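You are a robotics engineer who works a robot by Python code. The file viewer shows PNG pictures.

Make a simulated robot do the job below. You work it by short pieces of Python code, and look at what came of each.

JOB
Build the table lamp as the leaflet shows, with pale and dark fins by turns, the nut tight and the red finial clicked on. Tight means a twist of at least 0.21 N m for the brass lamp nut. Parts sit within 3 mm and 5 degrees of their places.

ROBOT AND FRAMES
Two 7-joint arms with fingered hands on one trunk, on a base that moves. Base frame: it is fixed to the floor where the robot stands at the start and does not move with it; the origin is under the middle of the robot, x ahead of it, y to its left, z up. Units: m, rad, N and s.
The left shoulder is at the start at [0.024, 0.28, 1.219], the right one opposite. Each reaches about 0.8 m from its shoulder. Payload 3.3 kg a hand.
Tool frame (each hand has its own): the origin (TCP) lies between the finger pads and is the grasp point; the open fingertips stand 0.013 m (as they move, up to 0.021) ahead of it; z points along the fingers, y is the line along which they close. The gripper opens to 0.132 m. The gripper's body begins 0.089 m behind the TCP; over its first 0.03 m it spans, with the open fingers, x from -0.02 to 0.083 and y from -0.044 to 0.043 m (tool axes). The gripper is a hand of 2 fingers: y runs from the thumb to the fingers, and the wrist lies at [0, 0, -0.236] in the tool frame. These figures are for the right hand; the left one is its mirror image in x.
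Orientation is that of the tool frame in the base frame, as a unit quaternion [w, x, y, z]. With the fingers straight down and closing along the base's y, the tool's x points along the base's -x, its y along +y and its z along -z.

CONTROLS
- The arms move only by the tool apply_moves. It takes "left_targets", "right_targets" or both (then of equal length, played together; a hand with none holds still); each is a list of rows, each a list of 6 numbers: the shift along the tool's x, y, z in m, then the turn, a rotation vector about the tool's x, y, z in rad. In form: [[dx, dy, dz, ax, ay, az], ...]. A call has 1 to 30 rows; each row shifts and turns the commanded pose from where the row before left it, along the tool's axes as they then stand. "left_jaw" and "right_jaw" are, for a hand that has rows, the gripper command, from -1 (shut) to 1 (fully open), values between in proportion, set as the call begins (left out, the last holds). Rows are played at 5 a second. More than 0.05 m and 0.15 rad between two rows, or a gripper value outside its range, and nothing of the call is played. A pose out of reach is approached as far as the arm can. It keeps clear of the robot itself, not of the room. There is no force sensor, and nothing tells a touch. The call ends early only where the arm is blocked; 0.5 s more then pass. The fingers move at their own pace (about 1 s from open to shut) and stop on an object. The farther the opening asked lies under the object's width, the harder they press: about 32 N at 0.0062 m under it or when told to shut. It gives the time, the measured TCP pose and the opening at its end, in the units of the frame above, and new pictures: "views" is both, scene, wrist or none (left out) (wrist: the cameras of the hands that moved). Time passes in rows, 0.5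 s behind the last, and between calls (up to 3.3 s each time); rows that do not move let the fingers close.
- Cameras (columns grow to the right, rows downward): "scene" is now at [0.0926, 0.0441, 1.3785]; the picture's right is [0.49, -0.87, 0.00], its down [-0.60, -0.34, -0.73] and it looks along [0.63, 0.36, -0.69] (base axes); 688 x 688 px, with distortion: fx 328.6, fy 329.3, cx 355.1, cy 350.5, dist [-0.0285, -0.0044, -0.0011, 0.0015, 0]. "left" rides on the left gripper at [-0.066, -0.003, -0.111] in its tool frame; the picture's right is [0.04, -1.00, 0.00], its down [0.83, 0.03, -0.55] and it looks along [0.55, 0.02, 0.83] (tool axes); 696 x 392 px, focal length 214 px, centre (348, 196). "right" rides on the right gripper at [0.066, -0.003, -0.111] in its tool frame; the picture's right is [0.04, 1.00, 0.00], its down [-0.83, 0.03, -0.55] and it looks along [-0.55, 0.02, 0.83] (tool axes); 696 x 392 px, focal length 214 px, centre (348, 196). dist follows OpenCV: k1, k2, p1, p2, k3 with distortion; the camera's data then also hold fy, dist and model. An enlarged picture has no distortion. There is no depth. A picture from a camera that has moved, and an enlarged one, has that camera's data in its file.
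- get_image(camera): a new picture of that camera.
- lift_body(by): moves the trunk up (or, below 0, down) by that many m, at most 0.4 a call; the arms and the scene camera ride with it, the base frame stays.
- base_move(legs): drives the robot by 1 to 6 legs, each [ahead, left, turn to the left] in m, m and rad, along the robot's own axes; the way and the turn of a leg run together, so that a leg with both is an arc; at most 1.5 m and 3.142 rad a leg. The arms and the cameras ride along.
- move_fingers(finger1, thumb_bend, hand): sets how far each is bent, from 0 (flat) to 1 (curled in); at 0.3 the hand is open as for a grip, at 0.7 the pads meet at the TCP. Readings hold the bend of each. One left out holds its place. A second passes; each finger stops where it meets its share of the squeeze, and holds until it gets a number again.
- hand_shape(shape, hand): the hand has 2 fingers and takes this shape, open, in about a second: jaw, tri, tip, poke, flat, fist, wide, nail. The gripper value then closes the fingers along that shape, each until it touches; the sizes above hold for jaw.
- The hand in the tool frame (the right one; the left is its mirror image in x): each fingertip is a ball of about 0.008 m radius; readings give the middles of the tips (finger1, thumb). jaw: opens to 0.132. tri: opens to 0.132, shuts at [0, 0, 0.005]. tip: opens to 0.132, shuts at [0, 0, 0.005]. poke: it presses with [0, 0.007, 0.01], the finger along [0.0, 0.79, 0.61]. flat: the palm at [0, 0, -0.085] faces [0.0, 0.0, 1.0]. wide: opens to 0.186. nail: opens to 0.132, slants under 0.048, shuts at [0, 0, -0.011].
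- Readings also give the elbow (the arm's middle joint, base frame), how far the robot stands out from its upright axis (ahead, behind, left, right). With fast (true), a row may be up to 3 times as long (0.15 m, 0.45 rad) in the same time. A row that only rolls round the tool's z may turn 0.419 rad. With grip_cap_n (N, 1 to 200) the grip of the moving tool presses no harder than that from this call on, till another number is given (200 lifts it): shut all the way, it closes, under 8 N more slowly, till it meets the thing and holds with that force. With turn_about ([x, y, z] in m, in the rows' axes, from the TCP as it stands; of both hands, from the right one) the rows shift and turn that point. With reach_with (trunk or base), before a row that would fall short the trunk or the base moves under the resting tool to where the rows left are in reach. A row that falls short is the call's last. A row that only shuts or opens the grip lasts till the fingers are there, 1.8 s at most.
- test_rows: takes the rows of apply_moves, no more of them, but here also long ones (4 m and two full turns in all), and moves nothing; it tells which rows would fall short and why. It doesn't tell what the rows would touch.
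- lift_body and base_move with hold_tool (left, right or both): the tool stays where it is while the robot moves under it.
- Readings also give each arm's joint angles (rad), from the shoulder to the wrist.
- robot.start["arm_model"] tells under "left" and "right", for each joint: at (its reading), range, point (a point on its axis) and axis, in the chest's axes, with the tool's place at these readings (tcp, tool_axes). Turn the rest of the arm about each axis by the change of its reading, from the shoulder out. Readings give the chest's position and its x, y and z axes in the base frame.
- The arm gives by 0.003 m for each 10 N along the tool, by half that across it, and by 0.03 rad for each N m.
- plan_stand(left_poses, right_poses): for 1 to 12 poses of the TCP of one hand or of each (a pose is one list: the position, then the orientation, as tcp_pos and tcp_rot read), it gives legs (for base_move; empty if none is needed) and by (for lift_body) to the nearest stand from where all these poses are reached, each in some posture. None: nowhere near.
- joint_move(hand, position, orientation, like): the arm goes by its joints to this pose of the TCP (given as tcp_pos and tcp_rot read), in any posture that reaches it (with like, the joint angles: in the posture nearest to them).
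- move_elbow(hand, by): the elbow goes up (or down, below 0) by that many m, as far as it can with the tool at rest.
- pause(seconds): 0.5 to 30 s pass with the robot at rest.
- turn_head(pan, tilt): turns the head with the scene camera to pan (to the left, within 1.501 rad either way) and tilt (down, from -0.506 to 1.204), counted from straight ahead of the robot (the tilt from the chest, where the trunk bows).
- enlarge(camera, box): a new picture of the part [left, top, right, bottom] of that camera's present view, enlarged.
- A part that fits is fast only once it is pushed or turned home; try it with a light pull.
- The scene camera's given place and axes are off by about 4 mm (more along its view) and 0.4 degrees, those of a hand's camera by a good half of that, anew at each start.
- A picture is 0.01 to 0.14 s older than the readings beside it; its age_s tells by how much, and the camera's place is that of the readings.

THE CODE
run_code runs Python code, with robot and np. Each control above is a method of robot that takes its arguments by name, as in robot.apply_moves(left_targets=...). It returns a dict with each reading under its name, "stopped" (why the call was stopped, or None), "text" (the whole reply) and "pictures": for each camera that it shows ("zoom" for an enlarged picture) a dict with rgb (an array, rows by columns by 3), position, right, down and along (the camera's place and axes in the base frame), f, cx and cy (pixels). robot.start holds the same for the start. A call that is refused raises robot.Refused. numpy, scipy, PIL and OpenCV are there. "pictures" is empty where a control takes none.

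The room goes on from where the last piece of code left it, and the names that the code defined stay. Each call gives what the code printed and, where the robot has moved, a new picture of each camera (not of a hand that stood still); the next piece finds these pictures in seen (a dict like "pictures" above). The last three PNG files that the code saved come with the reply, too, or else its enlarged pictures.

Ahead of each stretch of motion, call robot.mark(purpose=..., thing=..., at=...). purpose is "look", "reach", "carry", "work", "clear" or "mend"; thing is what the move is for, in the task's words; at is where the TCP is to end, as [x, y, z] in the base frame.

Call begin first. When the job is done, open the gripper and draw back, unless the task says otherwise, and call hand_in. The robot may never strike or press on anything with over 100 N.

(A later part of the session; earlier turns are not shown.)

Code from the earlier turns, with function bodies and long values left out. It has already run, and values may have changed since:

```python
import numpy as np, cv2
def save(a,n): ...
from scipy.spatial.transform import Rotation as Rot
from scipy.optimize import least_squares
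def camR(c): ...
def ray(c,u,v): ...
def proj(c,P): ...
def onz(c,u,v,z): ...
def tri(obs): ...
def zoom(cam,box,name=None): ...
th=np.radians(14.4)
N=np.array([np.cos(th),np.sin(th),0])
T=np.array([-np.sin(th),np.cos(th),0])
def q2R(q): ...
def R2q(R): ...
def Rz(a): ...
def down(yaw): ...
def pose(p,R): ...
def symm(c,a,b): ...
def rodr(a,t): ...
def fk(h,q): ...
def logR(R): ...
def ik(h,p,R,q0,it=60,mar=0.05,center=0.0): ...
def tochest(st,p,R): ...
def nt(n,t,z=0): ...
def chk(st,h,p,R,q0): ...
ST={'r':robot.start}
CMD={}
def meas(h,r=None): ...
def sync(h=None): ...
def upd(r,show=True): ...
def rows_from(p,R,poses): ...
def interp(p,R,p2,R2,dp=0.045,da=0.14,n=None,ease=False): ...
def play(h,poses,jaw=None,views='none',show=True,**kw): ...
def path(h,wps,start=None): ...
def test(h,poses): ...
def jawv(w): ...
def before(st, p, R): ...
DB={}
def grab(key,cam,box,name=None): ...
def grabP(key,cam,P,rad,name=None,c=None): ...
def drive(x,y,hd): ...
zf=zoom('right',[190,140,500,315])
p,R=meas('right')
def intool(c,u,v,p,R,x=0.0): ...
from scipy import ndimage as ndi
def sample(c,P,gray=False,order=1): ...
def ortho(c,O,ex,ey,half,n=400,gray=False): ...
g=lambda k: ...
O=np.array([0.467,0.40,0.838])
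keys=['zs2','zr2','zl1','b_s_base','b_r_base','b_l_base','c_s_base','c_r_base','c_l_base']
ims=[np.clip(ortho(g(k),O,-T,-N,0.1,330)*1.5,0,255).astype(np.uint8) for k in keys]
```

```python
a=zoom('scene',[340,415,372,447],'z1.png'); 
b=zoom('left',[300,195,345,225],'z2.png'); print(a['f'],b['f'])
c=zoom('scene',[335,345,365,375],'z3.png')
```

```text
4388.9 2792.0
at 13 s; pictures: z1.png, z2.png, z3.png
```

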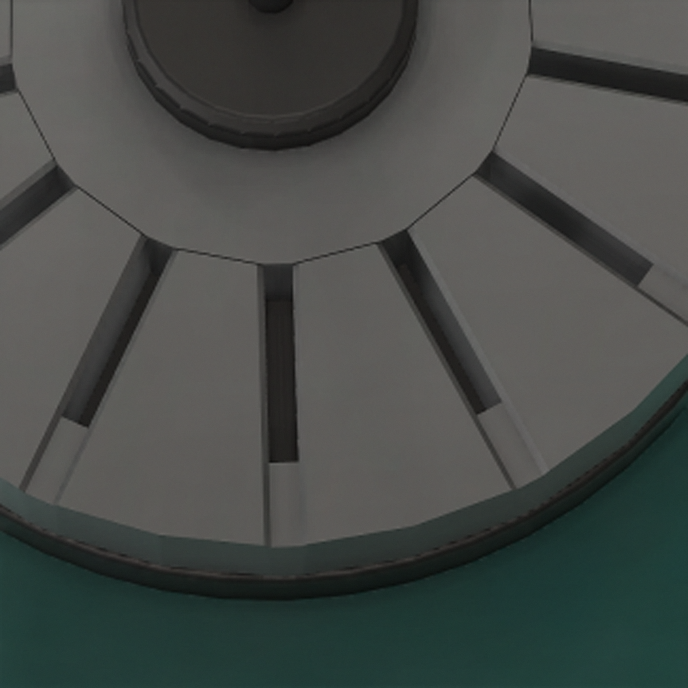

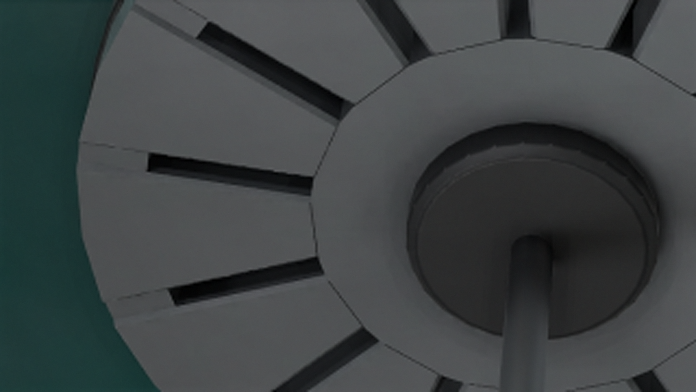

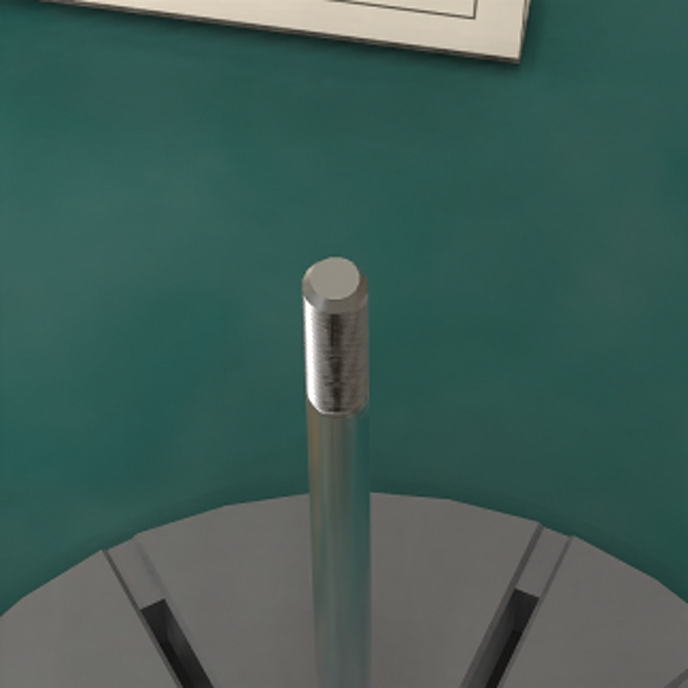

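```python
LB=dict(x=0.470,y=0.404,z=0.835,ph=th+np.pi/2,ri=0.041,ro=0.0705)
def sdir(k,ph=None):
    a=(LB['ph'] if ph is None else ph)+k*2*np.pi/14; return np.array([np.cos(a),np.sin(a),0]),np.array([-np.sin(a),np.cos(a),0])
def subpk(y,i):
    if i<=0 or i>=len(y)-1: return float(i)
    d=y[i-1]-2*y[i]+y[i+1]; return i+(0.5*(y[i-1]-y[i+1])/d if d!=0 else 0)
def coarse(c,rng=0.014):
    O=np.array([LB['x'],LB['y'],LB['z']]); res=0.0005; n=int(2*(0.085+rng)/res)+1
    im=ortho(c,O,np.array([1.,0,0]),np.array([0,1.,0]),0.085+rng,n,True)
    valid=cv2.erode((im>0).astype(np.uint8),np.ones((15,15)))>0
    lg=np.log(im+5); bh=cv2.morphologyEx(lg,cv2.MORPH_BLACKHAT,cv2.getStructuringElement(cv2.MORPH_ELLIPSE,(17,17)))*valid
    m=int(2*0.085/res)+1; gx,gy=np.meshgrid(np.linspace(-.085,.085,m),np.linspace(-.085,.085,m)); tp=np.zeros((m,m),np.float32)
    for k in range(14):
        e,t=sdir(k); r=gx*e[0]+gy*e[1]; s=gx*t[0]+gy*t[1]; tp+=((r>LB['ri'])&(r<LB['ro'])&(np.abs(s)<0.002))
    sc=cv2.matchTemplate(np.minimum(bh,0.7).astype(np.float32),tp,cv2.TM_CCORR); iy,ix=np.unravel_index(sc.argmax(),sc.shape)
    return O+np.array([(ix-(sc.shape[1]-1)/2)*res,(iy-(sc.shape[0]-1)/2)*res,0])
def slotobs(c,O=None,ks=range(14),sr=0.0025):
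    O=coarse(c) if O is None else O; out=[]; st=0.0001
    for k in ks:
        e,t=sdir(k); ss=np.arange(-0.006,0.006001,st); lat=[]
        for r0 in (LB['ri']+0.006,LB['ro']-0.005):
            rr=np.linspace(r0-0.003,r0+0.003,15); I=sample(c,O+rr[:,None,None]*e+ss[None,:,None]*t,True)
            if I.min()<=0: lat.append(None); continue
            pr=ndi.gaussian_filter1d(I.mean(0),1.5); gd=np.gradient(pr)
            best=None
            for i in range(15,60):
                for j in range(i+33,min(i+56,106)):
                    v=min(-gd[i],gd[j])+0.3*(gd[j]-gd[i])
                    if best is None or v>best[0]: best=(v,i,j)
            _,i,j=best; inner=pr[i+4:j-3].mean(); o1,o2=pr[max(0,i-16):i-10].mean(),pr[j+10:j+16].mean()
            ok=inner<0.72*min(o1,o2) and abs(o1-o2)<0.25*max(o1,o2)
            lat.append((ss[0]+st*(subpk(-gd,i)+subpk(gd,j))/2,r0,(j-i)*st) if ok else None)
        for idx,(re,sg) in enumerate(((LB['ri'],-1),(LB['ro'],1))):
            if lat[idx] is None: continue
            s0=lat[idx][0]; rr=np.arange(re-0.004,re+0.004001,st)
            I=sample(c,O+rr[:,None,None]*e+(s0+np.linspace(-0.001,0.001,7))[None,:,None]*t,True)
            if I.min()<=0: continue
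            pr=ndi.gaussian_filter1d(I.mean(1),1.5); gd=sg*np.gradient(pr); lo=int(40-sr/st); i=lo+gd[lo:81-lo].argmax()
            a,b=pr[i-12:i-4].mean(),pr[i+4:i+12].mean()
            if min(a,b)>0.8*max(a,b) or i in(lo,80-lo): continue
            r=rr[0]+st*subpk(gd,i); uv=proj(c,O+r*e+s0*t)[0]
            out.append((k,idx,uv[0],uv[1],r,s0,lat[idx][2]))
    return O,out
SO={}
for k in keys:
    O_,o=slotobs(g(k)); SO[k]=o; o=np.array(o); print(k,O_,len(o),'ri',np.median(o[o[:,1]==0,4]).round(4),'ro',np.median(o[o[:,1]==1,4]).round(4),'s',o[:,5].mean().round(4),o[:,5].std().round(4),'w',np.median(o[:,6]))
for i,k in enumerate(['c_s_tray','c_r_tray','c_l_tray']): save(DB[k][1]['rgb'],f'z{i+1}.png')
```

```text
zs2 [0.4735 0.405  0.835 ] 25 ri 0.0413 ro 0.0714 s 0.0001 0.0002 w 0.0044
zr2 [0.4665 0.4005 0.835 ] 12 ri 0.041 ro 0.0704 s -0.0001 0.0003 w 0.0043
zl1 [0.476  0.4115 0.835 ] 8 ri 0.0403 ro 0.0702 s -0.0004 0.0003 w 0.005200000000000001
b_s_base [0.474 0.406 0.835] 27 ri 0.0414 ro 0.0716 s 0.0001 0.0002 w 0.0045000000000000005
b_r_base [0.4665 0.4025 0.835 ] 12 ri 0.0407 ro 0.0706 s 0.0001 0.0002 w 0.0044
b_l_base [0.472 0.409 0.835] 10 ri 0.0406 ro 0.0705 s -0.0001 0.0004 w 0.0048000000000000004
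c_s_base [0.476  0.4075 0.835 ] 26 ri 0.0413 ro 0.0714 s 0.0001 0.0004 w 0.005
c_r_base [0.471  0.4015 0.835 ] 14 ri 0.0414 ro 0.0708 s 0.0 0.0004 w 0.00485
c_l_base [0.4735 0.417  0.835 ] 14 ri 0.0411 ro 0.0708 s 0.0001 0.0001 w 0.0044
at 13 s; pictures: z1.png, z2.png, z3.png
```

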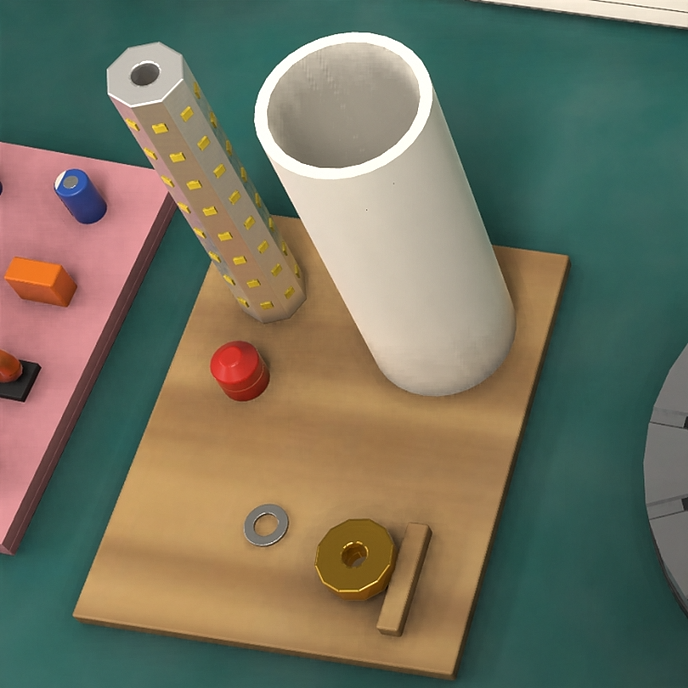

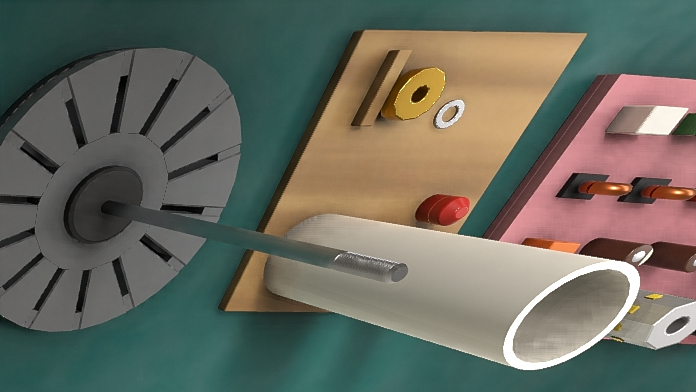

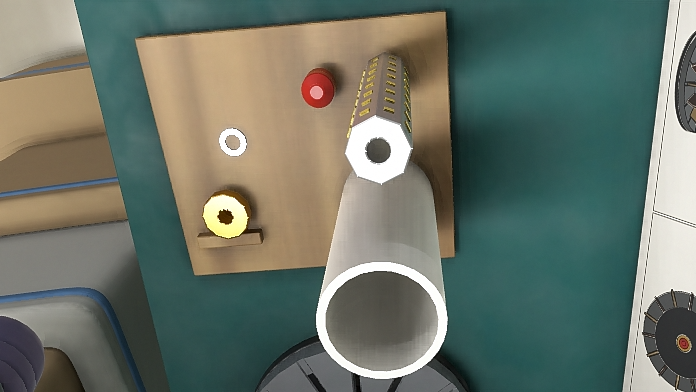

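```python
def mont(ks,cols,name):
    ims=[g(k)['rgb'] if isinstance(k,str) else k for k in ks]; H=max(i.shape[0] for i in ims); W=max(i.shape[1] for i in ims)
    rows=(len(ims)+cols-1)//cols; M=np.zeros((rows*H,cols*W,3),np.uint8)
    for n,i in enumerate(ims): M[(n//cols)*H:(n//cols)*H+i.shape[0],(n%cols)*W:(n%cols)*W+i.shape[1]]=i
    save(M,name)
mont(['c_s_rack'],1,'z1.png'); mont(['c_l_rack','c_r_rack'],1,'z2.png'); mont(['b_s_rack'],1,'z3.png')
```

```text
at 13 s; pictures: z1.png, z2.png, z3.png
```

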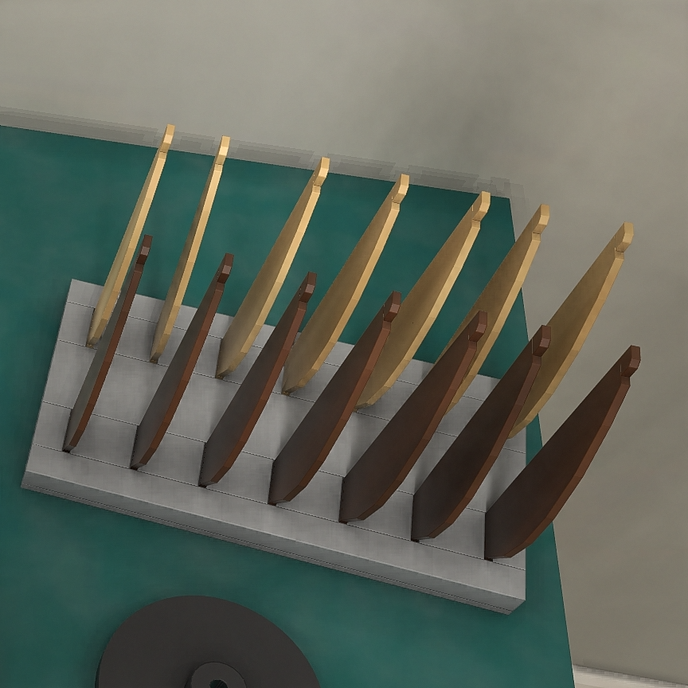

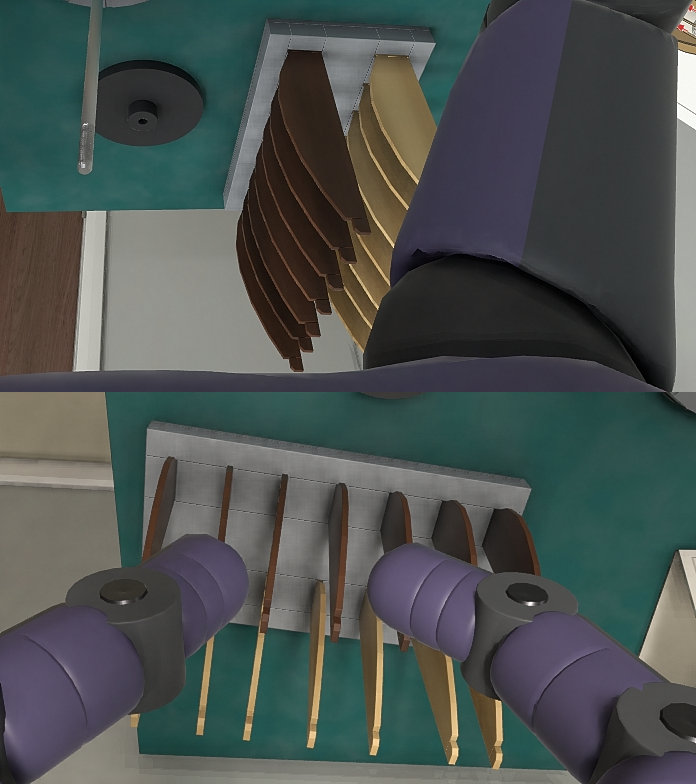

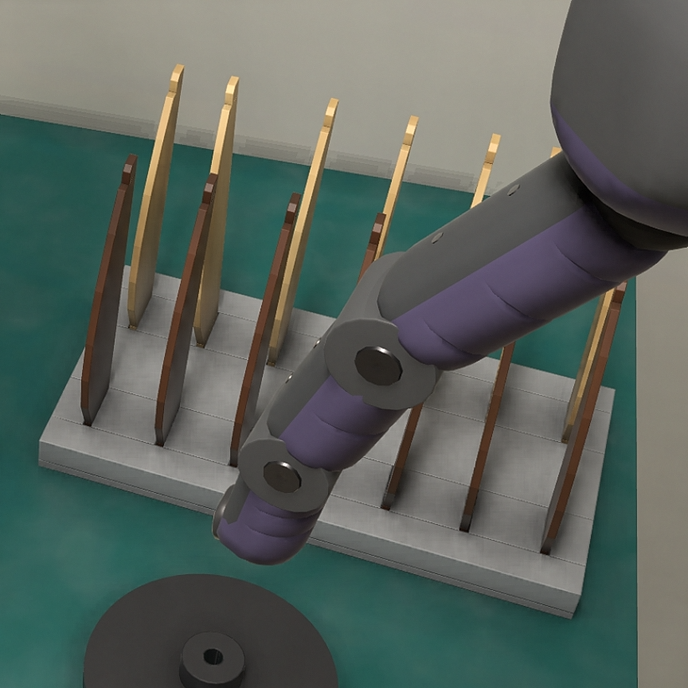

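```python
TP=dict(
washer=[('zs',251,369),('zl',326,237),('zr',391,155),('c_s_tray',266,524.5),('c_r_tray',450,114),('c_l_tray',233,142)],
nut=[('zs',334,385),('zl',407,230),('zr',334,165),('c_s_tray',354,555),('c_r_tray',421,93.5),('c_l_tray',225.5,216.5)],
c1=[('zs',18,440),('zl',275,376),('zr',567,39),('c_s_tray',73,617),('c_r_tray',587,34),('c_l_tray',136,38)],
c2=[('zs',418,517),('zl',531,271),('zr',232,111),('c_s_tray',453,673),('c_r_tray',363,31),('c_l_tray',194,275)],
c3=[('zs',650,155),('c_s_tray',569,255),('c_r_tray',224,311),('c_l_tray',454,257),('zr',137,389)],
finial=[('zs',254,200),('c_s_tray',231,354),('c_l_tray',317,92),('zl',172,113)],
led=[('zs3',141,178),('c_s_tray',146,74),('c_l_tray',378,149.5),('c_r_tray',677,324)],
tube=[('c_s_tray',344,106),('c_l_tray',382,319),('c_r_tray',571,313),('zr2',592,256)],
rod=[('zs2',204,52),('zr2',387,352),('c_s_base',340,63),('c_r_base',635,304),('c_l_rack',85,171)],
cap=[('zr5',354,236),('b_l_rack',209,228),('c_l_rack',143,121),('b_s_rack',213,656)],
rFL=[('zs4',40,430),('zr4',507,33),('c_s_rack',26,470),('c_l_rack',267,33),('c_r_rack',531,96),('b_s_rack',39,440),('b_l_rack',310,76)],
rFR=[('zs4',597,573),('zr4',139,60),('c_s_rack',525,600),('c_l_rack',223,209),('c_r_rack',146,38),('b_s_rack',582,593)],
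rBL=[('c_s_rack',71,279),('c_l_rack',435,44),('b_l_rack',490,23),('b_l_fin',213,94),('zs4',125,270)],
P3=[('zs4',343,70),('zr4',413,350),('c_s_rack',325,160),('b_s_rack',334,101),('c_r_rack',374,360)],
P4=[('zs4',426,86),('zr4',353,354),('c_s_rack',405,177),('b_s_rack',414,119),('c_r_rack',311,353)],
P2=[('zs4',239,52),('zr4',490,346),('c_s_rack',225,139),('b_s_rack',235,79),('c_r_rack',453,370)])
CAL={c:np.zeros(6) for c in('scene','left','right')}
def adj(c,d,n=None):
    R=camR(c); o={k:v for k,v in c.items()}
    p=np.array(c['position'],float)
    if n is not None: p=p+n[:3]; R=Rot.from_rotvec(n[3:]).as_matrix()@R
    p=p+R@d[:3]; R=R@Rot.from_rotvec(d[3:]).as_matrix()
    o['position']=p; o['right'],o['down'],o['along']=R[:,0],R[:,1],R[:,2]; return o
def shot(k): return (DB[k][0],)+tuple(np.round(g(k)['position'],4))
TIPOBS=[]
def ba(verbose=True,useTP=None):
    tp={n:v for n,v in TP.items() if useTP is None or n in useTP}
    names=list(tp); ks=sorted({o[0] for v in tp.values() for o in v}|set(SO)); shots=sorted({shot(k) for k in ks}); cams=['scene','left','right']
    X0=[tri([(g(k),u,v) for k,u,v in tp[n]])[0] for n in names]
    x0=np.r_[np.zeros(18),np.zeros(6*len(shots)),np.ravel(X0),[LB[k] for k in('x','y','z','ph','ri','ro')]]
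    def unpack(x):
        cal={c:x[6*i:6*i+6] for i,c in enumerate(cams)}; ns={s:x[18+6*i:24+6*i] for i,s in enumerate(shots)}; o=18+6*len(shots)
        return cal,ns,x[o:o+3*len(names)].reshape(-1,3),x[-6:]
    def res(x,det=False):
        cal,ns,X,b=unpack(x); C={k:adj(g(k),cal[DB[k][0]],ns[shot(k)]) for k in ks}; r=[]; D={}
        for n,P in zip(names,X):
            for k,u,v in tp[n]:
                e=(proj(C[k],P)[0]-[u,v]); r.append(e/1.2); D[(n,k)]=e
        for k,o in SO.items():
            o=np.array(o); a=b[3]+o[:,0]*2*np.pi/14; rr=np.where(o[:,1]==0,b[4],b[5])
            P=np.c_[b[0]+rr*np.cos(a),b[1]+rr*np.sin(a),np.full(len(o),b[2])]
            e=proj(C[k],P)-o[:,2:4]; r.append(e.ravel()/1.5); D[('slots',k)]=np.sqrt((e**2).mean(0))
        for h,c,Pt,uv,sg in TIPOBS:
            e=proj(adj(c,cal[h]),Pt)[0]-uv; r.append(e/sg); D[('tip',h,round(uv[0]))]=e
        r.append(cal['scene']/np.r_[.003,.003,.005,.005,.005,.005])
        for c in cams[1:]: r.append(cal[c]/np.r_[.0015,.0015,.0025,.003,.003,.003])
        for s in shots: r.append(ns[s]/np.r_[[.0006]*3,[.0015]*3])
        return D if det else np.concatenate(r)
    s=least_squares(res,x0,loss='soft_l1',x_scale=0.001); cal,ns,X,b=unpack(s.x)
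    cov=np.linalg.inv(s.jac.T@s.jac); sd=np.sqrt(np.diag(cov))
    if verbose:
        for i,c in enumerate(cams): print(c,cal[c],sd[6*i:6*i+6])
        for k,v in ns.items(): print(k[0],np.array(k[1:]),v)
        for n,P in zip(names,X): print(n,P)
        print('base',b,sd[-6:]); print({k:v.round(1).tolist() for k,v in res(s.x,True).items() if np.abs(v).max()>2})
    return cal,ns,dict(zip(names,X)),b
cal,NS,W,b=ba()
```

```text
scene [-0.0042  0.0018 -0.001  -0.0018  0.0046  0.0007] [0.0016 0.0018 0.0019 0.002  0.0021 0.0019]
left [ 0.0013  0.0008  0.001  -0.0011  0.0009  0.0019] [0.001  0.0012 0.0016 0.0019 0.002  0.0021]
right [-0.0006  0.0023  0.0028 -0.0018  0.0009  0.0021] [0.0013 0.0016 0.0019 0.0019 0.0018 0.002 ]
left [0.3809 0.4382 1.248 ] [-0.0003 -0.0001  0.0001 -0.0001  0.001  -0.0007]
left [0.4252 0.3617 1.2392] [ 0.0005  0.0002 -0.0001  0.0005 -0.0008  0.0004]
left [0.4345 0.7287 1.2412] [-0.0004 -0.0002  0.     -0.0001  0.0004  0.    ]
right [0.2173 0.0203 1.2559] [-0.0001  0.0003 -0.0001 -0.0003  0.0001  0.0005]
right [0.2179 0.0222 1.3754] [-0.     -0.      0.      0.0001  0.     -0.    ]
right [0.5078 0.0985 1.3089] [ 0.0007 -0.0002  0.0001  0.0008 -0.0004 -0.0008]
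scene [0.089  0.0439 1.4979] [ 0.0001  0.     -0.0001 -0.0001 -0.      0.0001]
scene [0.0926 0.0441 1.3785] [-0.0002 -0.      0.     -0.      0.0002 -0.0003]
scene [0.234  0.2815 1.4795] [-0.      0.0001  0.     -0.0001 -0.0001 -0.0001]
washer [0.3622 0.6022 0.8105]
nut [0.3638 0.5612 0.8236]
c1 [0.305  0.6453 0.8083]
c2 [0.345  0.5118 0.8083]
c3 [0.507  0.5602 0.8087]
finial [0.4082 0.644  0.8293]
led [0.4426 0.6556 0.9628]
tube [0.4572 0.5877 0.9684]
rod [0.4759 0.409  1.0335]
cap [0.5589 0.1823 0.8257]
rFL [0.6438 0.319  0.8204]
rFR [0.6838 0.0421 0.821 ]
rBL [0.7912 0.3404 0.8214]
P3 [0.7853 0.2329 0.9827]
P4 [0.791  0.1931 0.9828]
P2 [0.7785 0.2839 0.9821]
base [0.4757 0.409  0.8264 1.8209 0.0417 0.0722] [0.0009 0.0008 0.0019 0.0021 0.0001 0.0002]
{('tube', 'c_s_tray'): [-2.3, -0.2], ('tube', 'c_r_tray'): [-0.2, 2.4], ('rFL', 'c_l_rack'): [3.0, 0.8], ('rFR', 'c_l_rack'): [2.1, 1.6]}
at 13 s; pictures: none, as the robot has not moved
```

```python
CAL=cal; 
def G(k):
    cam,z=DB[k]; return adj(z,CAL[cam],NS.get(shot(k)))
def toolcam(h,c):
    # nominal camera in the tool frame
    p,R=meas(h); return R.T@(np.array(c['position'])-p),R.T@camR(c)
for h in('left','right'):
    c=robot.get_image(camera=h)['pictures'][h]; print(h,*toolcam(h,c),sep='\n')
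ims=[]
for h in('left','right'):
    p,R=meas(h)
    for i,t in enumerate(ST['r'][h+'_fingertips']):
        z=grabP(f'tip_{h}{i}',h,p+R@np.array(t),0.014); c=adj(z,CAL[h]); P=p+R@np.array(t)
        d=P-c['position']; d/=np.linalg.norm(d); a=np.cross(d,[0,0,1.]); a/=np.linalg.norm(a); b_=np.cross(d,a)
        an=np.linspace(0,2*np.pi,40); uv=proj(c,P+0.008*(np.cos(an)[:,None]*a+np.sin(an)[:,None]*b_))
        im=z['rgb'].copy()
        for u,v in uv: cv2.circle(im,(int(round(u)),int(round(v))),1,(255,255,0),-1)
        ims.append(im[:,150:550]); print(h,i,proj(c,P),z['f'],np.linalg.norm(P-c['position']))
mont(ims,2,'z1.png')
```

```text
left
[-0.0666 -0.0044 -0.1121]
[[ 0.0427  0.8328  0.5519]
 [-0.9991  0.0338  0.0264]
 [ 0.0034 -0.5525  0.8335]]
right
[ 0.0644 -0.0021 -0.112 ]
[[ 0.0402 -0.8334 -0.5512]
 [ 0.9992  0.0335  0.0223]
 [-0.0001 -0.5517  0.8341]]
left 0 [[321.9381 186.3581]] 1903.6 0.15549136907848793
left 1 [[331.9497 180.6122]] 1820.8 0.15021619960160387
right 0 [[361.2001 154.1612]] 1861.3 0.13211745965931146
right 1 [[348.6038 154.0272]] 1858.9 0.1317695904123854
at 13 s; pictures: z1.png
```

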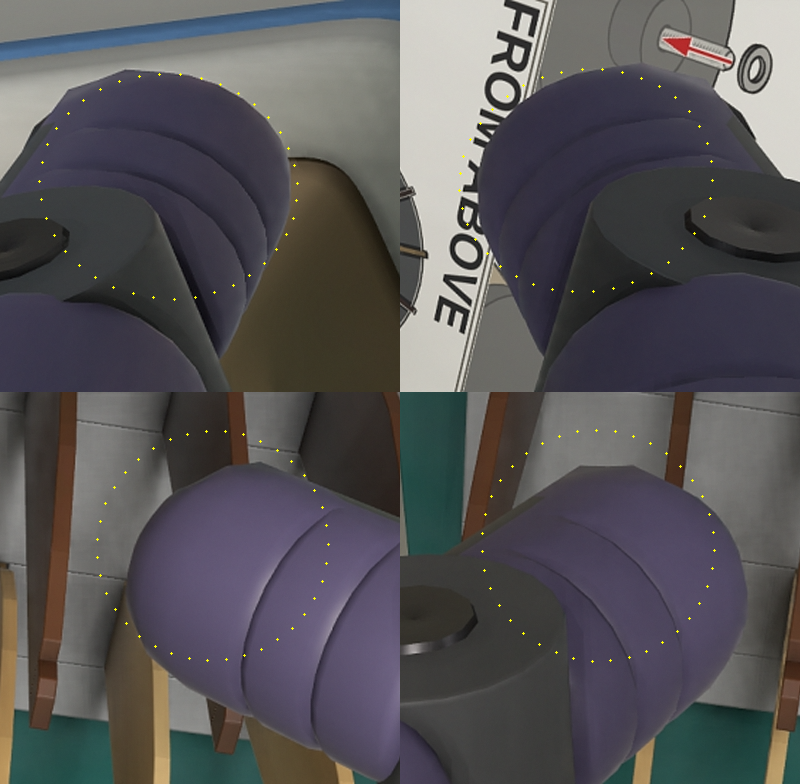

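```python
r=robot.get_image(camera='right'); print(r.keys()); print(r['text'])
r=upd(robot.pause(seconds=0.5)); sync(); print(r['text'])
for h in('left','right'):
    c=robot.get_image(camera=h)['pictures'][h]; print(h,c['position'],*toolcam(h,c),sep='\n')
```

```text
dict_keys(['stopped', 'text', 'taken', 'pictures'])
taken
t 13.0 stopped None base [0.1567, 0.245, 0.347] chest [0.1608, 0.2481, 1.3375]
  left [0.4471 0.6634 1.1289] yaw 104.7 z [-0.0004  0.0028 -1.    ] w 0.1318 q [ 2.16  0.56 -2.15  1.68 -1.28  0.46 -0.62]
  right [0.5694 0.1175 1.1969] yaw 15.06 z [-0.0003  0.002  -1.    ] w 0.0215 q [ 2.44  0.58 -2.11  1.99 -1.26  0.63  1.4 ]
time_s: 13.0
left_tcp_pos: [0.4471, 0.6634, 1.1289]
left_tcp_rot: [-0.001, 0.792, -0.611, -0.001]
left_gripper_width: 0.1318
left_shape: jaw
left_bend: [0.3, 0.3]
left_fingertips: [[0.0004, 0.0733, 0.005], [-0.0003, -0.0746, 0.0048]]
left_joint angles: [2.164, 0.56, -2.155, 1.676, -1.278, 0.459, -0.621]
left_elbow: [0.245, 0.7177, 1.4689]
right_tcp_pos: [0.5694, 0.1175, 1.1969]
right_tcp_rot: [0.0, -0.131, 0.991, 0.001]
right_gripper_width: 0.0215
right_shape: jaw
right_bend: [0.64, 0.64]
right_fingertips: [[-0.0001, 0.0183, 0.0044], [0.0003, -0.02, 0.0048]]
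right_joint angles: [2.44, 0.578, -2.112, 1.993, -1.264, 0.628, 1.401]
right_elbow: [0.4805, -0.0834, 1.5229]
trunk travel left (down, up): [-0.62, 0.141]
robot x, y, heading: [0.1567, 0.245, 0.347]
stands out: [0.502, 0.31, 0.49, 0.49]
chest position: [0.1608, 0.2481, 1.3375]
chest axes: [[0.9411, 0.3381, -0.0072], [-0.3381, 0.9411, -0.0001], [0.0067, 0.0025, 1.0]]
head pan, tilt: [0.099, 0.998]
left
[0.4345 0.7286 1.2412]
[-0.0666 -0.0044 -0.1121]
[[ 0.0413  0.8329  0.5519]
 [-0.9991  0.0325  0.0256]
 [ 0.0034 -0.5524  0.8335]]
right
[0.5078 0.0984 1.3089]
[ 0.0644 -0.0022 -0.112 ]
[[ 0.0403 -0.8334 -0.5512]
 [ 0.9992  0.0336  0.0223]
 [-0.     -0.5516  0.8341]]
at 13 s; pictures: scene
```

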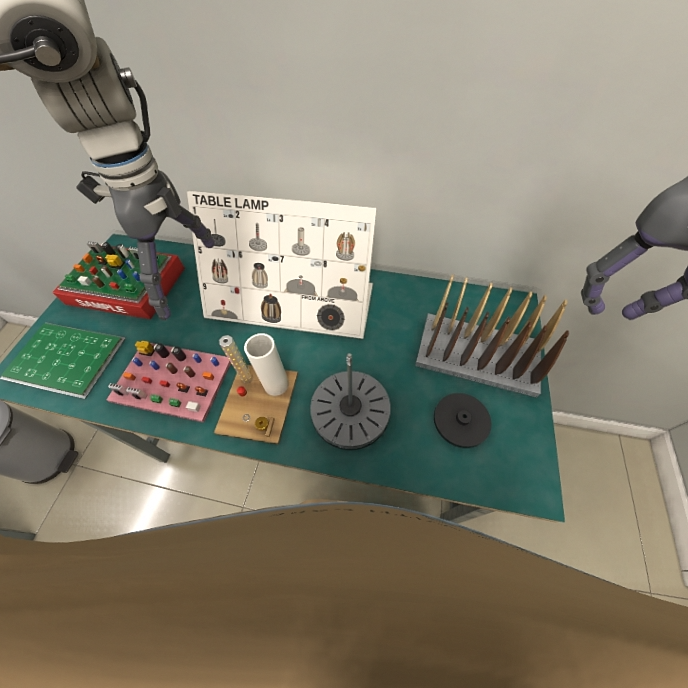

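```python
def orth(M):
    U,_,Vt=np.linalg.svd(M); return U@Vt
MOUNT={'right':(np.array([0.066,-0.003,-0.111]),orth(np.array([[0.042,0.9991,0.0],[-0.8328,0.035,-0.5524],[-0.552,0.023,0.8335]]).T)),
       'left':(np.array([-0.066,-0.003,-0.111]),orth(np.array([[0.042,-0.9991,0.0],[0.8328,0.035,-0.5524],[0.552,0.023,0.8335]]).T))}
MLOG={'left':[],'right':[]}
def tcp_from(h,c):
    mp,mR=MOUNT[h]; R=camR(c)@mR.T; return np.array(c['position'])-R@mp,R
def cam(h):
    c=robot.get_image(camera=h)['pictures'][h]; c['cam']=h
    if h!='scene':
        t=toolcam(h,c)
        if not MLOG[h] or np.abs(MLOG[h][-1][0]-t[0]).max()>2.5e-4: MLOG[h].append(t)
    return c
def true(h): return tcp_from(h,cam(h))
def yawof(R): return np.arctan2(-R[1,0],-R[0,0])
def tipview():
    ims=[]
    for h in('left','right'):
        for i,t in enumerate(ST['r'][h+'_fingertips']):
            z=g(f'tip_{h}{i}'); p,R=tcp_from(h,z); c=adj(z,CAL[h]); t=np.array([0,np.sign(t[1])*abs(ST['r'][h+'_fingertips'][0][1]-ST['r'][h+'_fingertips'][1][1])/2-0.0005,0.0048]); P=p+R@t
            d=P-c['position']; d/=np.linalg.norm(d); a=np.cross(d,[0,0,1.]); a/=np.linalg.norm(a); b_=np.cross(d,a)
            an=np.linspace(0,2*np.pi,40); uv=proj(c,P+0.008*(np.cos(an)[:,None]*a+np.sin(an)[:,None]*b_))
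            im=z['rgb'].copy()
            for u,v in uv: cv2.circle(im,(int(round(u)),int(round(v))),1,(255,255,0),-1)
            ims.append(im[:,150:550]); print(h,i,proj(c,P),t)
    mont(ims,2,'z1.png')
tipview()
for h in('left','right'):
    p,R=true(h); print(h,p,np.degrees(yawof(R)),R[:,2])
```

```text
left 0 [[317.3998 184.2356]] [0.     0.0735 0.0048]
left 1 [[349.6888 182.7536]] [ 0.     -0.0745  0.0048]
right 0 [[375.8247 176.5551]] [0.     0.0186 0.0048]
right 1 [[364.304  183.5318]] [ 0.     -0.0197  0.0048]
left [0.448  0.6642 1.13  ] 104.73941548762276 [-0.0038  0.0021 -1.    ]
right [0.5706 0.1185 1.1979] 14.968293255286973 [-0.0012  0.0018 -1.    ]
at 13 s; pictures: z1.png
```

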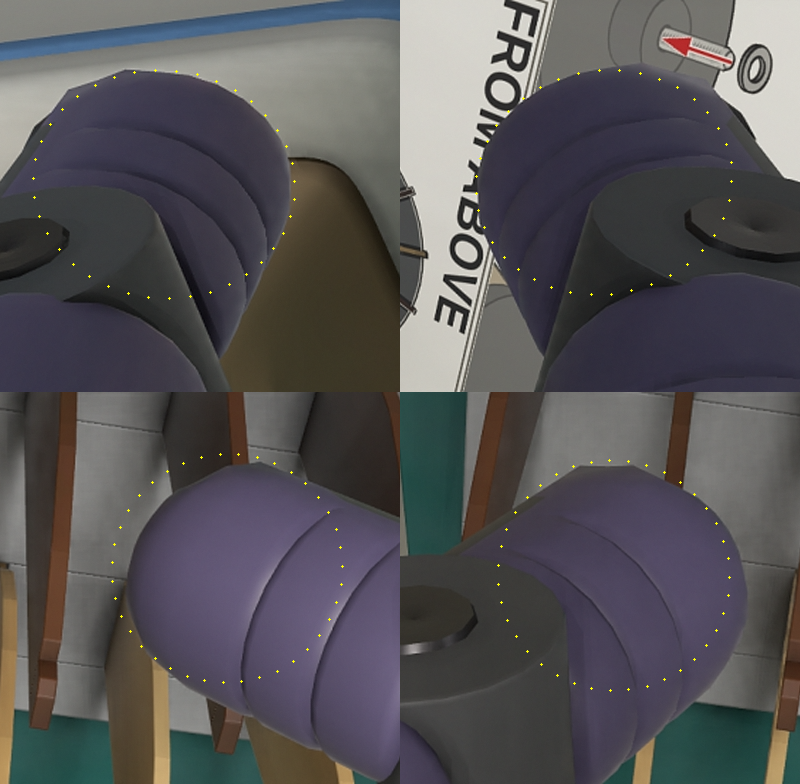

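```python
TIPOBS.clear()
for h,i,t,uv in [('left',0,[0,.0735,.0048],(315.4,184.2)),('left',1,[0,-.0745,.0048],(351.7,180.7)),('right',0,[0,.0186,.0048],(391.8,183.6)),('right',1,[0,-.0197,.0048],(380.3,188.5))]:
    z=g(f'tip_{h}{i}'); p,R=tcp_from(h,z); TIPOBS.append((h,z,p+R@np.array(t),np.array(uv),6.))
CAL,NS,W,b=ba()
LB.update(dict(zip(('x','y','z','ph','ri','ro'),b)))
z=grabP('c_l_led','left',W['led'],0.022)
o1=ortho(G('c_l_led'),W['led'],-T,-N,0.02,400); o2=ortho(G('c_s_tray'),W['led'],-T,-N,0.02,400)
o3=ortho(G('c_l_tray'),W['tube'],-T,-N,0.04,400); o4=ortho(G('c_s_tray'),W['tube'],-T,-N,0.04,400)
mont([x.astype(np.uint8) for x in (o1,o2,o3,o4)],2,'z1.png')
```

```text
scene [-0.0037  0.0023 -0.0015 -0.0016  0.0045  0.0011] [0.0013 0.0013 0.0011 0.0019 0.002  0.0017]
left [ 0.0013  0.0008  0.0011 -0.0011  0.0009  0.0023] [0.0005 0.0004 0.0005 0.0017 0.0019 0.0017]
right [-0.0018  0.0019  0.0029 -0.0019  0.0011  0.0025] [0.0004 0.0004 0.0011 0.0018 0.0017 0.0017]
left [0.3809 0.4382 1.248 ] [-0.0003 -0.0002  0.0002 -0.0003  0.0008 -0.0007]
left [0.4252 0.3617 1.2392] [ 0.0005  0.0001 -0.0001  0.0002 -0.0006  0.0004]
left [0.4345 0.7287 1.2412] [-0.0004 -0.0001  0.      0.0001  0.0005  0.0001]
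right [0.2173 0.0203 1.2559] [-0.0001  0.0004 -0.0001 -0.0003  0.0002  0.0006]
right [0.2179 0.0222 1.3754] [-0.     -0.      0.0001  0.0003  0.0001  0.    ]
right [0.5078 0.0985 1.3089] [ 0.0008 -0.0001  0.0001  0.001  -0.0004 -0.0008]
scene [0.089  0.0439 1.4979] [ 0.      0.     -0.0001 -0.0002  0.      0.    ]
scene [0.0926 0.0441 1.3785] [-0.0002 -0.0001  0.     -0.0001  0.0003 -0.0003]
scene [0.234  0.2815 1.4795] [ 0.0001  0.0001 -0.      0.0001 -0.0002 -0.    ]
washer [0.3622 0.6021 0.8098]
nut [0.3637 0.561  0.823 ]
c1 [0.3049 0.6453 0.8077]
c2 [0.345  0.5116 0.8076]
c3 [0.5072 0.56   0.8081]
finial [0.4083 0.644  0.8287]
led [0.4427 0.6555 0.9624]
tube [0.4572 0.5875 0.968 ]
rod [0.476  0.4085 1.0331]
cap [0.5591 0.1816 0.825 ]
rFL [0.6441 0.3185 0.8197]
rFR [0.684  0.0412 0.8202]
rBL [0.7917 0.3398 0.8208]
P3 [0.7857 0.2321 0.9822]
P4 [0.7914 0.1923 0.9823]
P2 [0.779  0.2832 0.9816]
base [0.4758 0.4086 0.8258 1.8206 0.0418 0.0723] [0.0006 0.0006 0.001  0.0018 0.0001 0.0001]
{('tube', 'c_s_tray'): [-2.3, -0.2], ('tube', 'c_r_tray'): [-0.2, 2.4], ('rFL', 'c_l_rack'): [3.0, 0.7], ('rFR', 'c_l_rack'): [2.1, 1.6]}
at 13 s; pictures: z1.png
```

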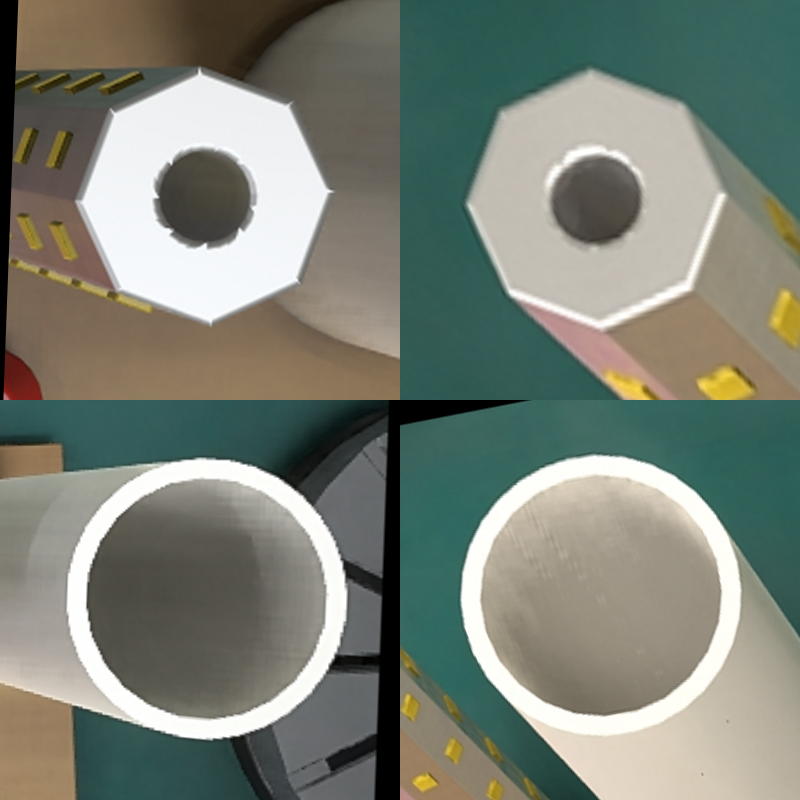

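```python
def tsync(h):
    CMD[h]=true(h); p,R=CMD[h]; print(' true',h,p,'yaw %.2f'%np.degrees(yawof(R)),R[:,2]); return CMD[h]
def mark(purpose,thing,at): robot.mark(purpose=purpose,thing=thing,at=[float(x) for x in at])
def hold(h,n=1): return [CMD[h]]*n
def upd(r,show=True):
    ST['r']=r
    if r['stopped']: print('!! stopped',r['stopped'])
    if show:
        print('t',r['time_s'],' | '.join(f"{h[0]} {np.array(r[h+'_tcp_pos'])} w {r[h+'_gripper_width']} q {np.array(r[h+'_joint angles']).round(2)}" for h in (('left','right') if show is True else (show,))))
    return r
def go(h,wps,jaw=None,s=True,**kw):
    r=play(h,path(h,wps),jaw=jaw,show=h,**kw)
    if s: tsync(h)
    return r
tsync('left'); RL=down(th+np.radians(90+24.8))
gl=W['led']+0.0003*N+np.array([0,0,-0.0055])
mark('reach','LED column',gl)
go('left',[(gl+[0,0,0.06],RL,dict(dp=0.035)),(gl+[0,0,0.025],RL,dict(dp=0.02))],jaw=jawv(0.042))
z=grabP('t','left',W['led'],0.03,'z1.png'); c=adj(z,CAL['left']); print(proj(c,W['led']))
```

```text
true left [0.448  0.6642 1.13  ] yaw 104.74 [-0.0038  0.0021 -1.    ]
t 14.7 l [0.4424 0.6566 0.9798] w 0.0512 q [ 1.78  0.58 -2.14  1.66 -1.09  0.13 -0.18] | r [0.5694 0.1176 1.1969] w 0.0215 q [ 2.44  0.58 -2.11  2.   -1.26  0.63  1.4 ]
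 true left [0.4418 0.6569 0.9814] yaw 129.15 [ 0.0012 -0.0039 -1.    ]
[[338.5218 190.8088]]
at 15 s; pictures: scene, left, z1.png
```

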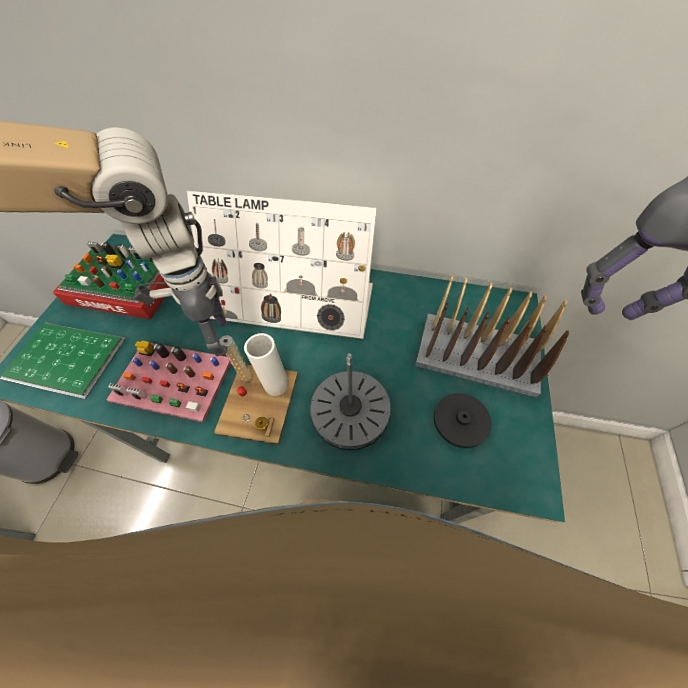

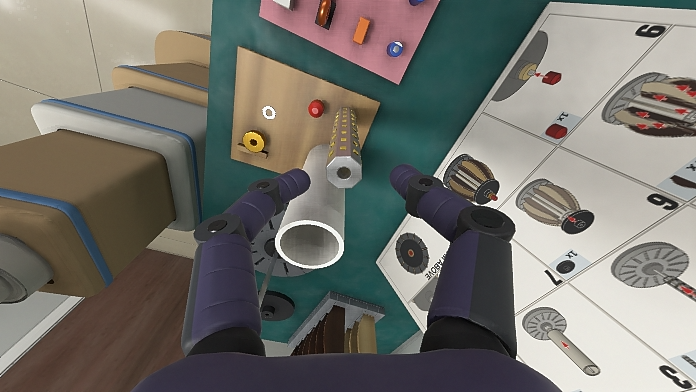

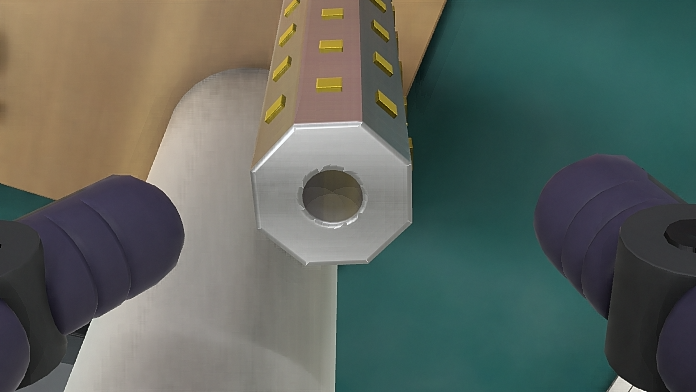

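```python
P=onz(c,333,196,W['led'][2]); print(P,W['led'])
TP['led'].append(('d_l_led',333,196)); DB['d_l_led']=DB['t']
P=0.7*P+0.3*W['led']
gl=P+RL@np.array([0,0.0005,0.0055])
go('left',[(gl,RL,dict(dp=0.013))])
play('left',hold('left',1),jaw=-1,show='left'); print(ST['r']['left_fingertips']); print(true('left'))
z=grabP('t','left',W['led'],0.03,'z1.png')
```

```text
[0.4425 0.6542 0.9624] [0.4427 0.6555 0.9624]
t 15.7 l [0.4429 0.6523 0.968 ] w 0.0406 q [ 1.74  0.54 -2.17  1.61 -1.05  0.12 -0.18] | r [0.5704 0.1157 1.1987] w 0.0215 q [ 2.43  0.58 -2.12  1.99 -1.26  0.62  1.4 ]
 true left [0.4449 0.6528 0.9686] yaw 129.16 [-0.0039  0.002  -1.    ]
t 16.8 l [0.4425 0.6517 0.9662] w 0.0296 q [ 1.74  0.54 -2.17  1.61 -1.05  0.12 -0.18] | r [0.5704 0.1158 1.1988] w 0.0215 q [ 2.43  0.57 -2.12  1.98 -1.26  0.62  1.4 ]
[[0.0, 0.0094, -0.0034], [-0.0004, -0.0246, 0.0044]]
(array([0.4412, 0.6506, 0.9686]), array([[ 0.6313, -0.7755, -0.0073],
       [-0.7755, -0.6314,  0.0037],
       [-0.0074,  0.0033, -1.    ]]))
at 17 s; pictures: scene, left, z1.png
```

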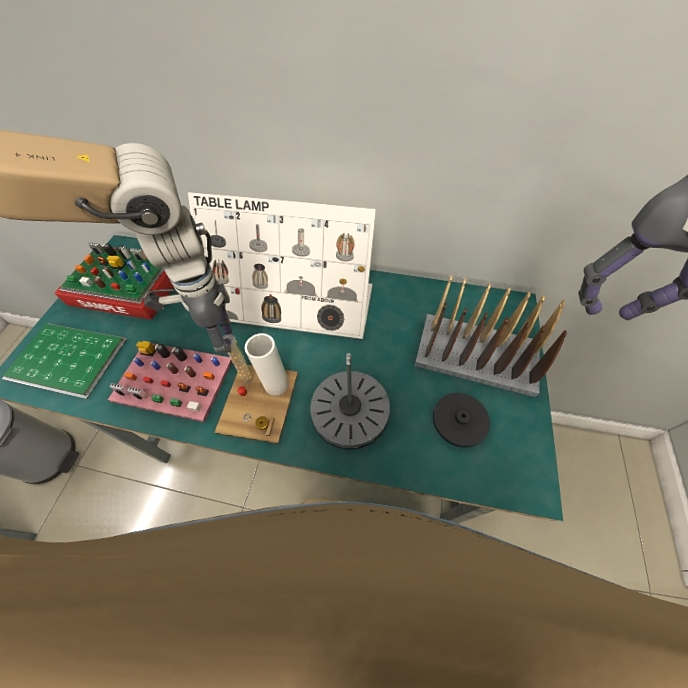

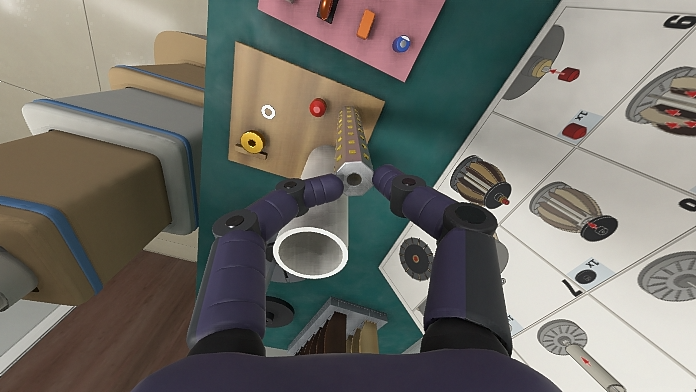

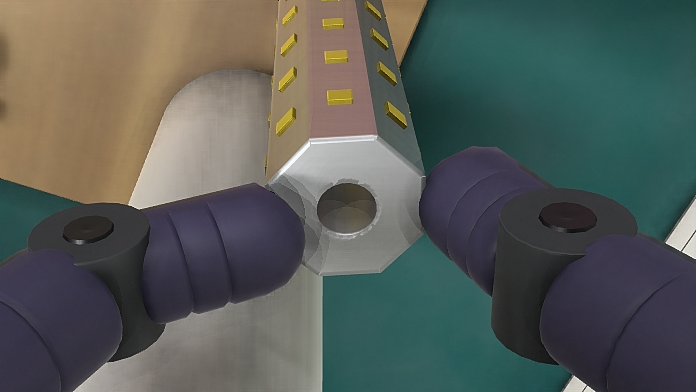

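```python
print(gl); print(ST['r']['text'])
r=robot.test_rows(left_targets=[[0,0,0,0,0,0]]); print(r['text'])
r=robot.test_rows(left_targets=[[0,0,0.012,0,0,0]]); print(r['text'])
c=adj(cam('left'),CAL['left'])
for n in('washer','nut','finial','tube','c1','c2','led'): print(n,proj(c,W[n]))
z=zoom('left',[215,30,400,280],'z1.png'); cz=adj(z,CAL['left']); im=z['rgb'].copy()
for n in('washer','nut','finial','tube','c1','c2','led'):
    u,v=proj(cz,W[n])[0]; cv2.drawMarker(im,(int(round(u)),int(round(v))),(0,255,0),cv2.MARKER_CROSS,8,1)
save(im,'z1.png')
z=grabP('t','scene',W['led'],0.07,'z2.png')
```

```text
[0.4422 0.6543 0.9569]
time_s: 16.8
left_tcp_pos: [0.4425, 0.6517, 0.9662]
left_tcp_rot: [-0.001, 0.903, -0.43, -0.003]
left_gripper_width: 0.0296
left_shape: jaw
left_bend: [0.72, 0.61]
left_fingertips: [[0.0, 0.0094, -0.0034], [-0.0004, -0.0246, 0.0044]]
left_joint angles: [1.738, 0.541, -2.175, 1.609, -1.054, 0.122, -0.176]
left_elbow: [0.2832, 0.7287, 1.3687]
right_tcp_pos: [0.5704, 0.1158, 1.1988]
right_tcp_rot: [0.0, -0.131, 0.991, 0.001]
right_gripper_width: 0.0215
right_shape: jaw
right_bend: [0.64, 0.64]
right_fingertips: [[-0.0001, 0.0183, 0.0044], [0.0003, -0.02, 0.0048]]
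right_joint angles: [2.428, 0.574, -2.119, 1.984, -1.258, 0.621, 1.396]
right_elbow: [0.4866, -0.0782, 1.5292]
left joints allow a turn about the tool's z of: [2.967, -3.316]
trunk travel left (down, up): [-0.62, 0.141]
robot x, y, heading: [0.1566, 0.245, 0.347]
stands out: [0.472, 0.31, 0.484, 0.491]
chest position: [0.1571, 0.2453, 1.341]
chest axes: [[0.9411, 0.3382, -0.004], [-0.3382, 0.9411, 0.0012], [0.0042, 0.0002, 1.0]]
head pan, tilt: [0.099, 0.998]
every row is in reach
left fingertips at the last pose, as now bent (base frame): [[0.435, 0.647, 0.96], [0.461, 0.669, 0.952]]
every row is in reach
left fingertips at the last pose, as now bent (base frame): [[0.435, 0.647, 0.948], [0.461, 0.669, 0.94]]
washer [[269.7842 111.6804]]
nut [[253.1618 142.9216]]
finial [[319.2716 109.6677]]
tube [[312.878  252.6761]]
c1 [[237.5296  41.0257]]
c2 [[229.8368 159.3197]]
led [[351.9232 174.6486]]
at 17 s; pictures: scene, z1.png, z2.png
```

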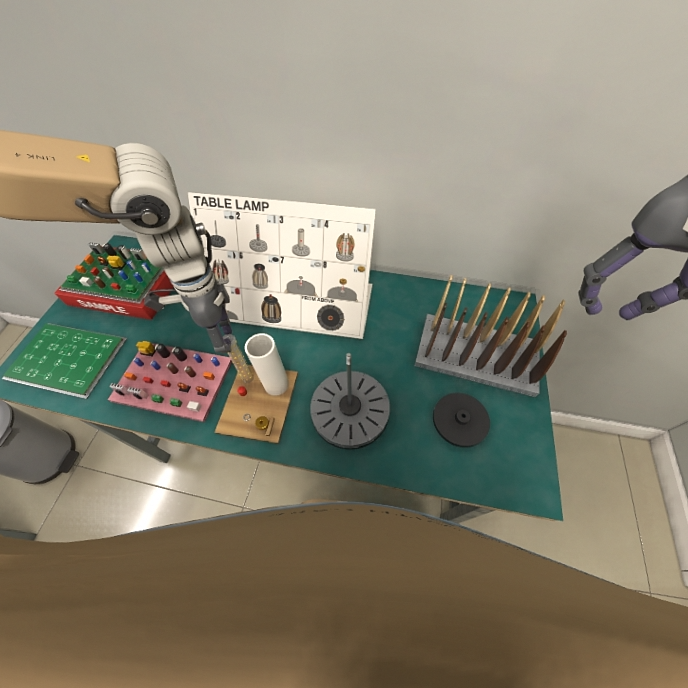

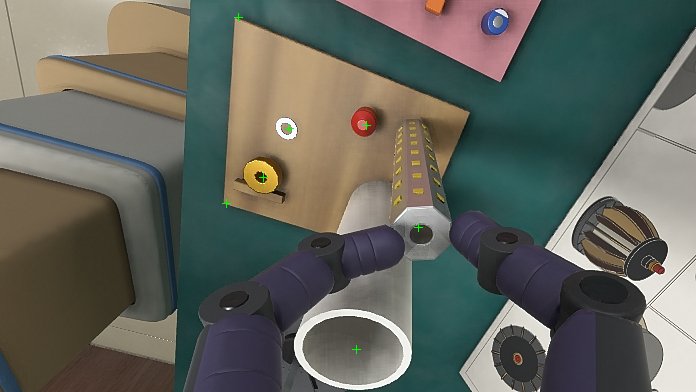

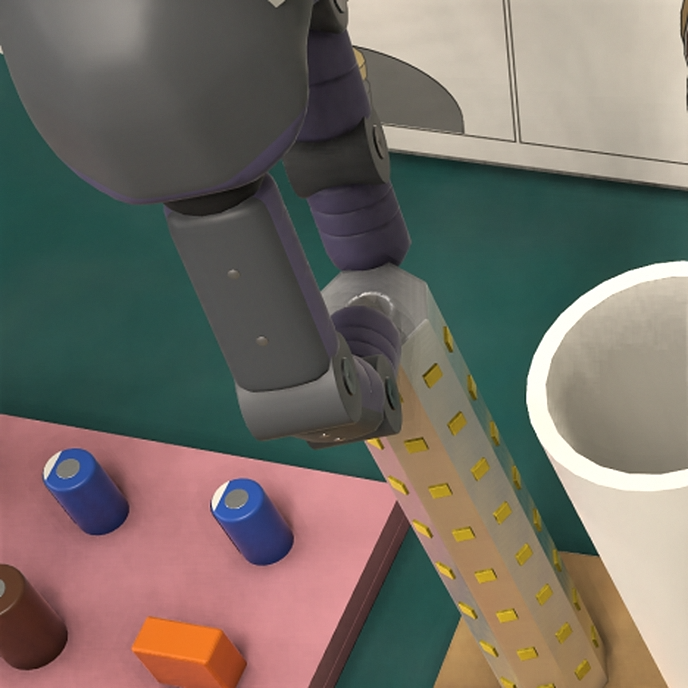

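```python
save(cam('right')['rgb'],'z1.png')
z=zoom('scene',[0,100,300,400],'z2.png')
z=zoom('left',[0,0,696,392],'z3.png')
q=np.array(ST['r']['left_joint angles']); C=np.array(ST['r']['chest axes']).T; cp=np.array(ST['r']['chest position'])
p,R,pts,axs=fk('left',q); print(C@p+cp); print(pts@C.T+cp)
```

```text
[0.4405 0.6503 0.9687]
[[0.1013 0.4502 1.3425]
 [0.0789 0.5123 1.3427]
 [0.1333 0.5796 1.3551]
 [0.2804 0.7226 1.3703]
 [0.4364 0.6413 1.2753]
 [0.4418 0.6484 1.2051]
 [0.4414 0.6488 1.1501]]
at 17 s; pictures: z1.png, z2.png, z3.png
```

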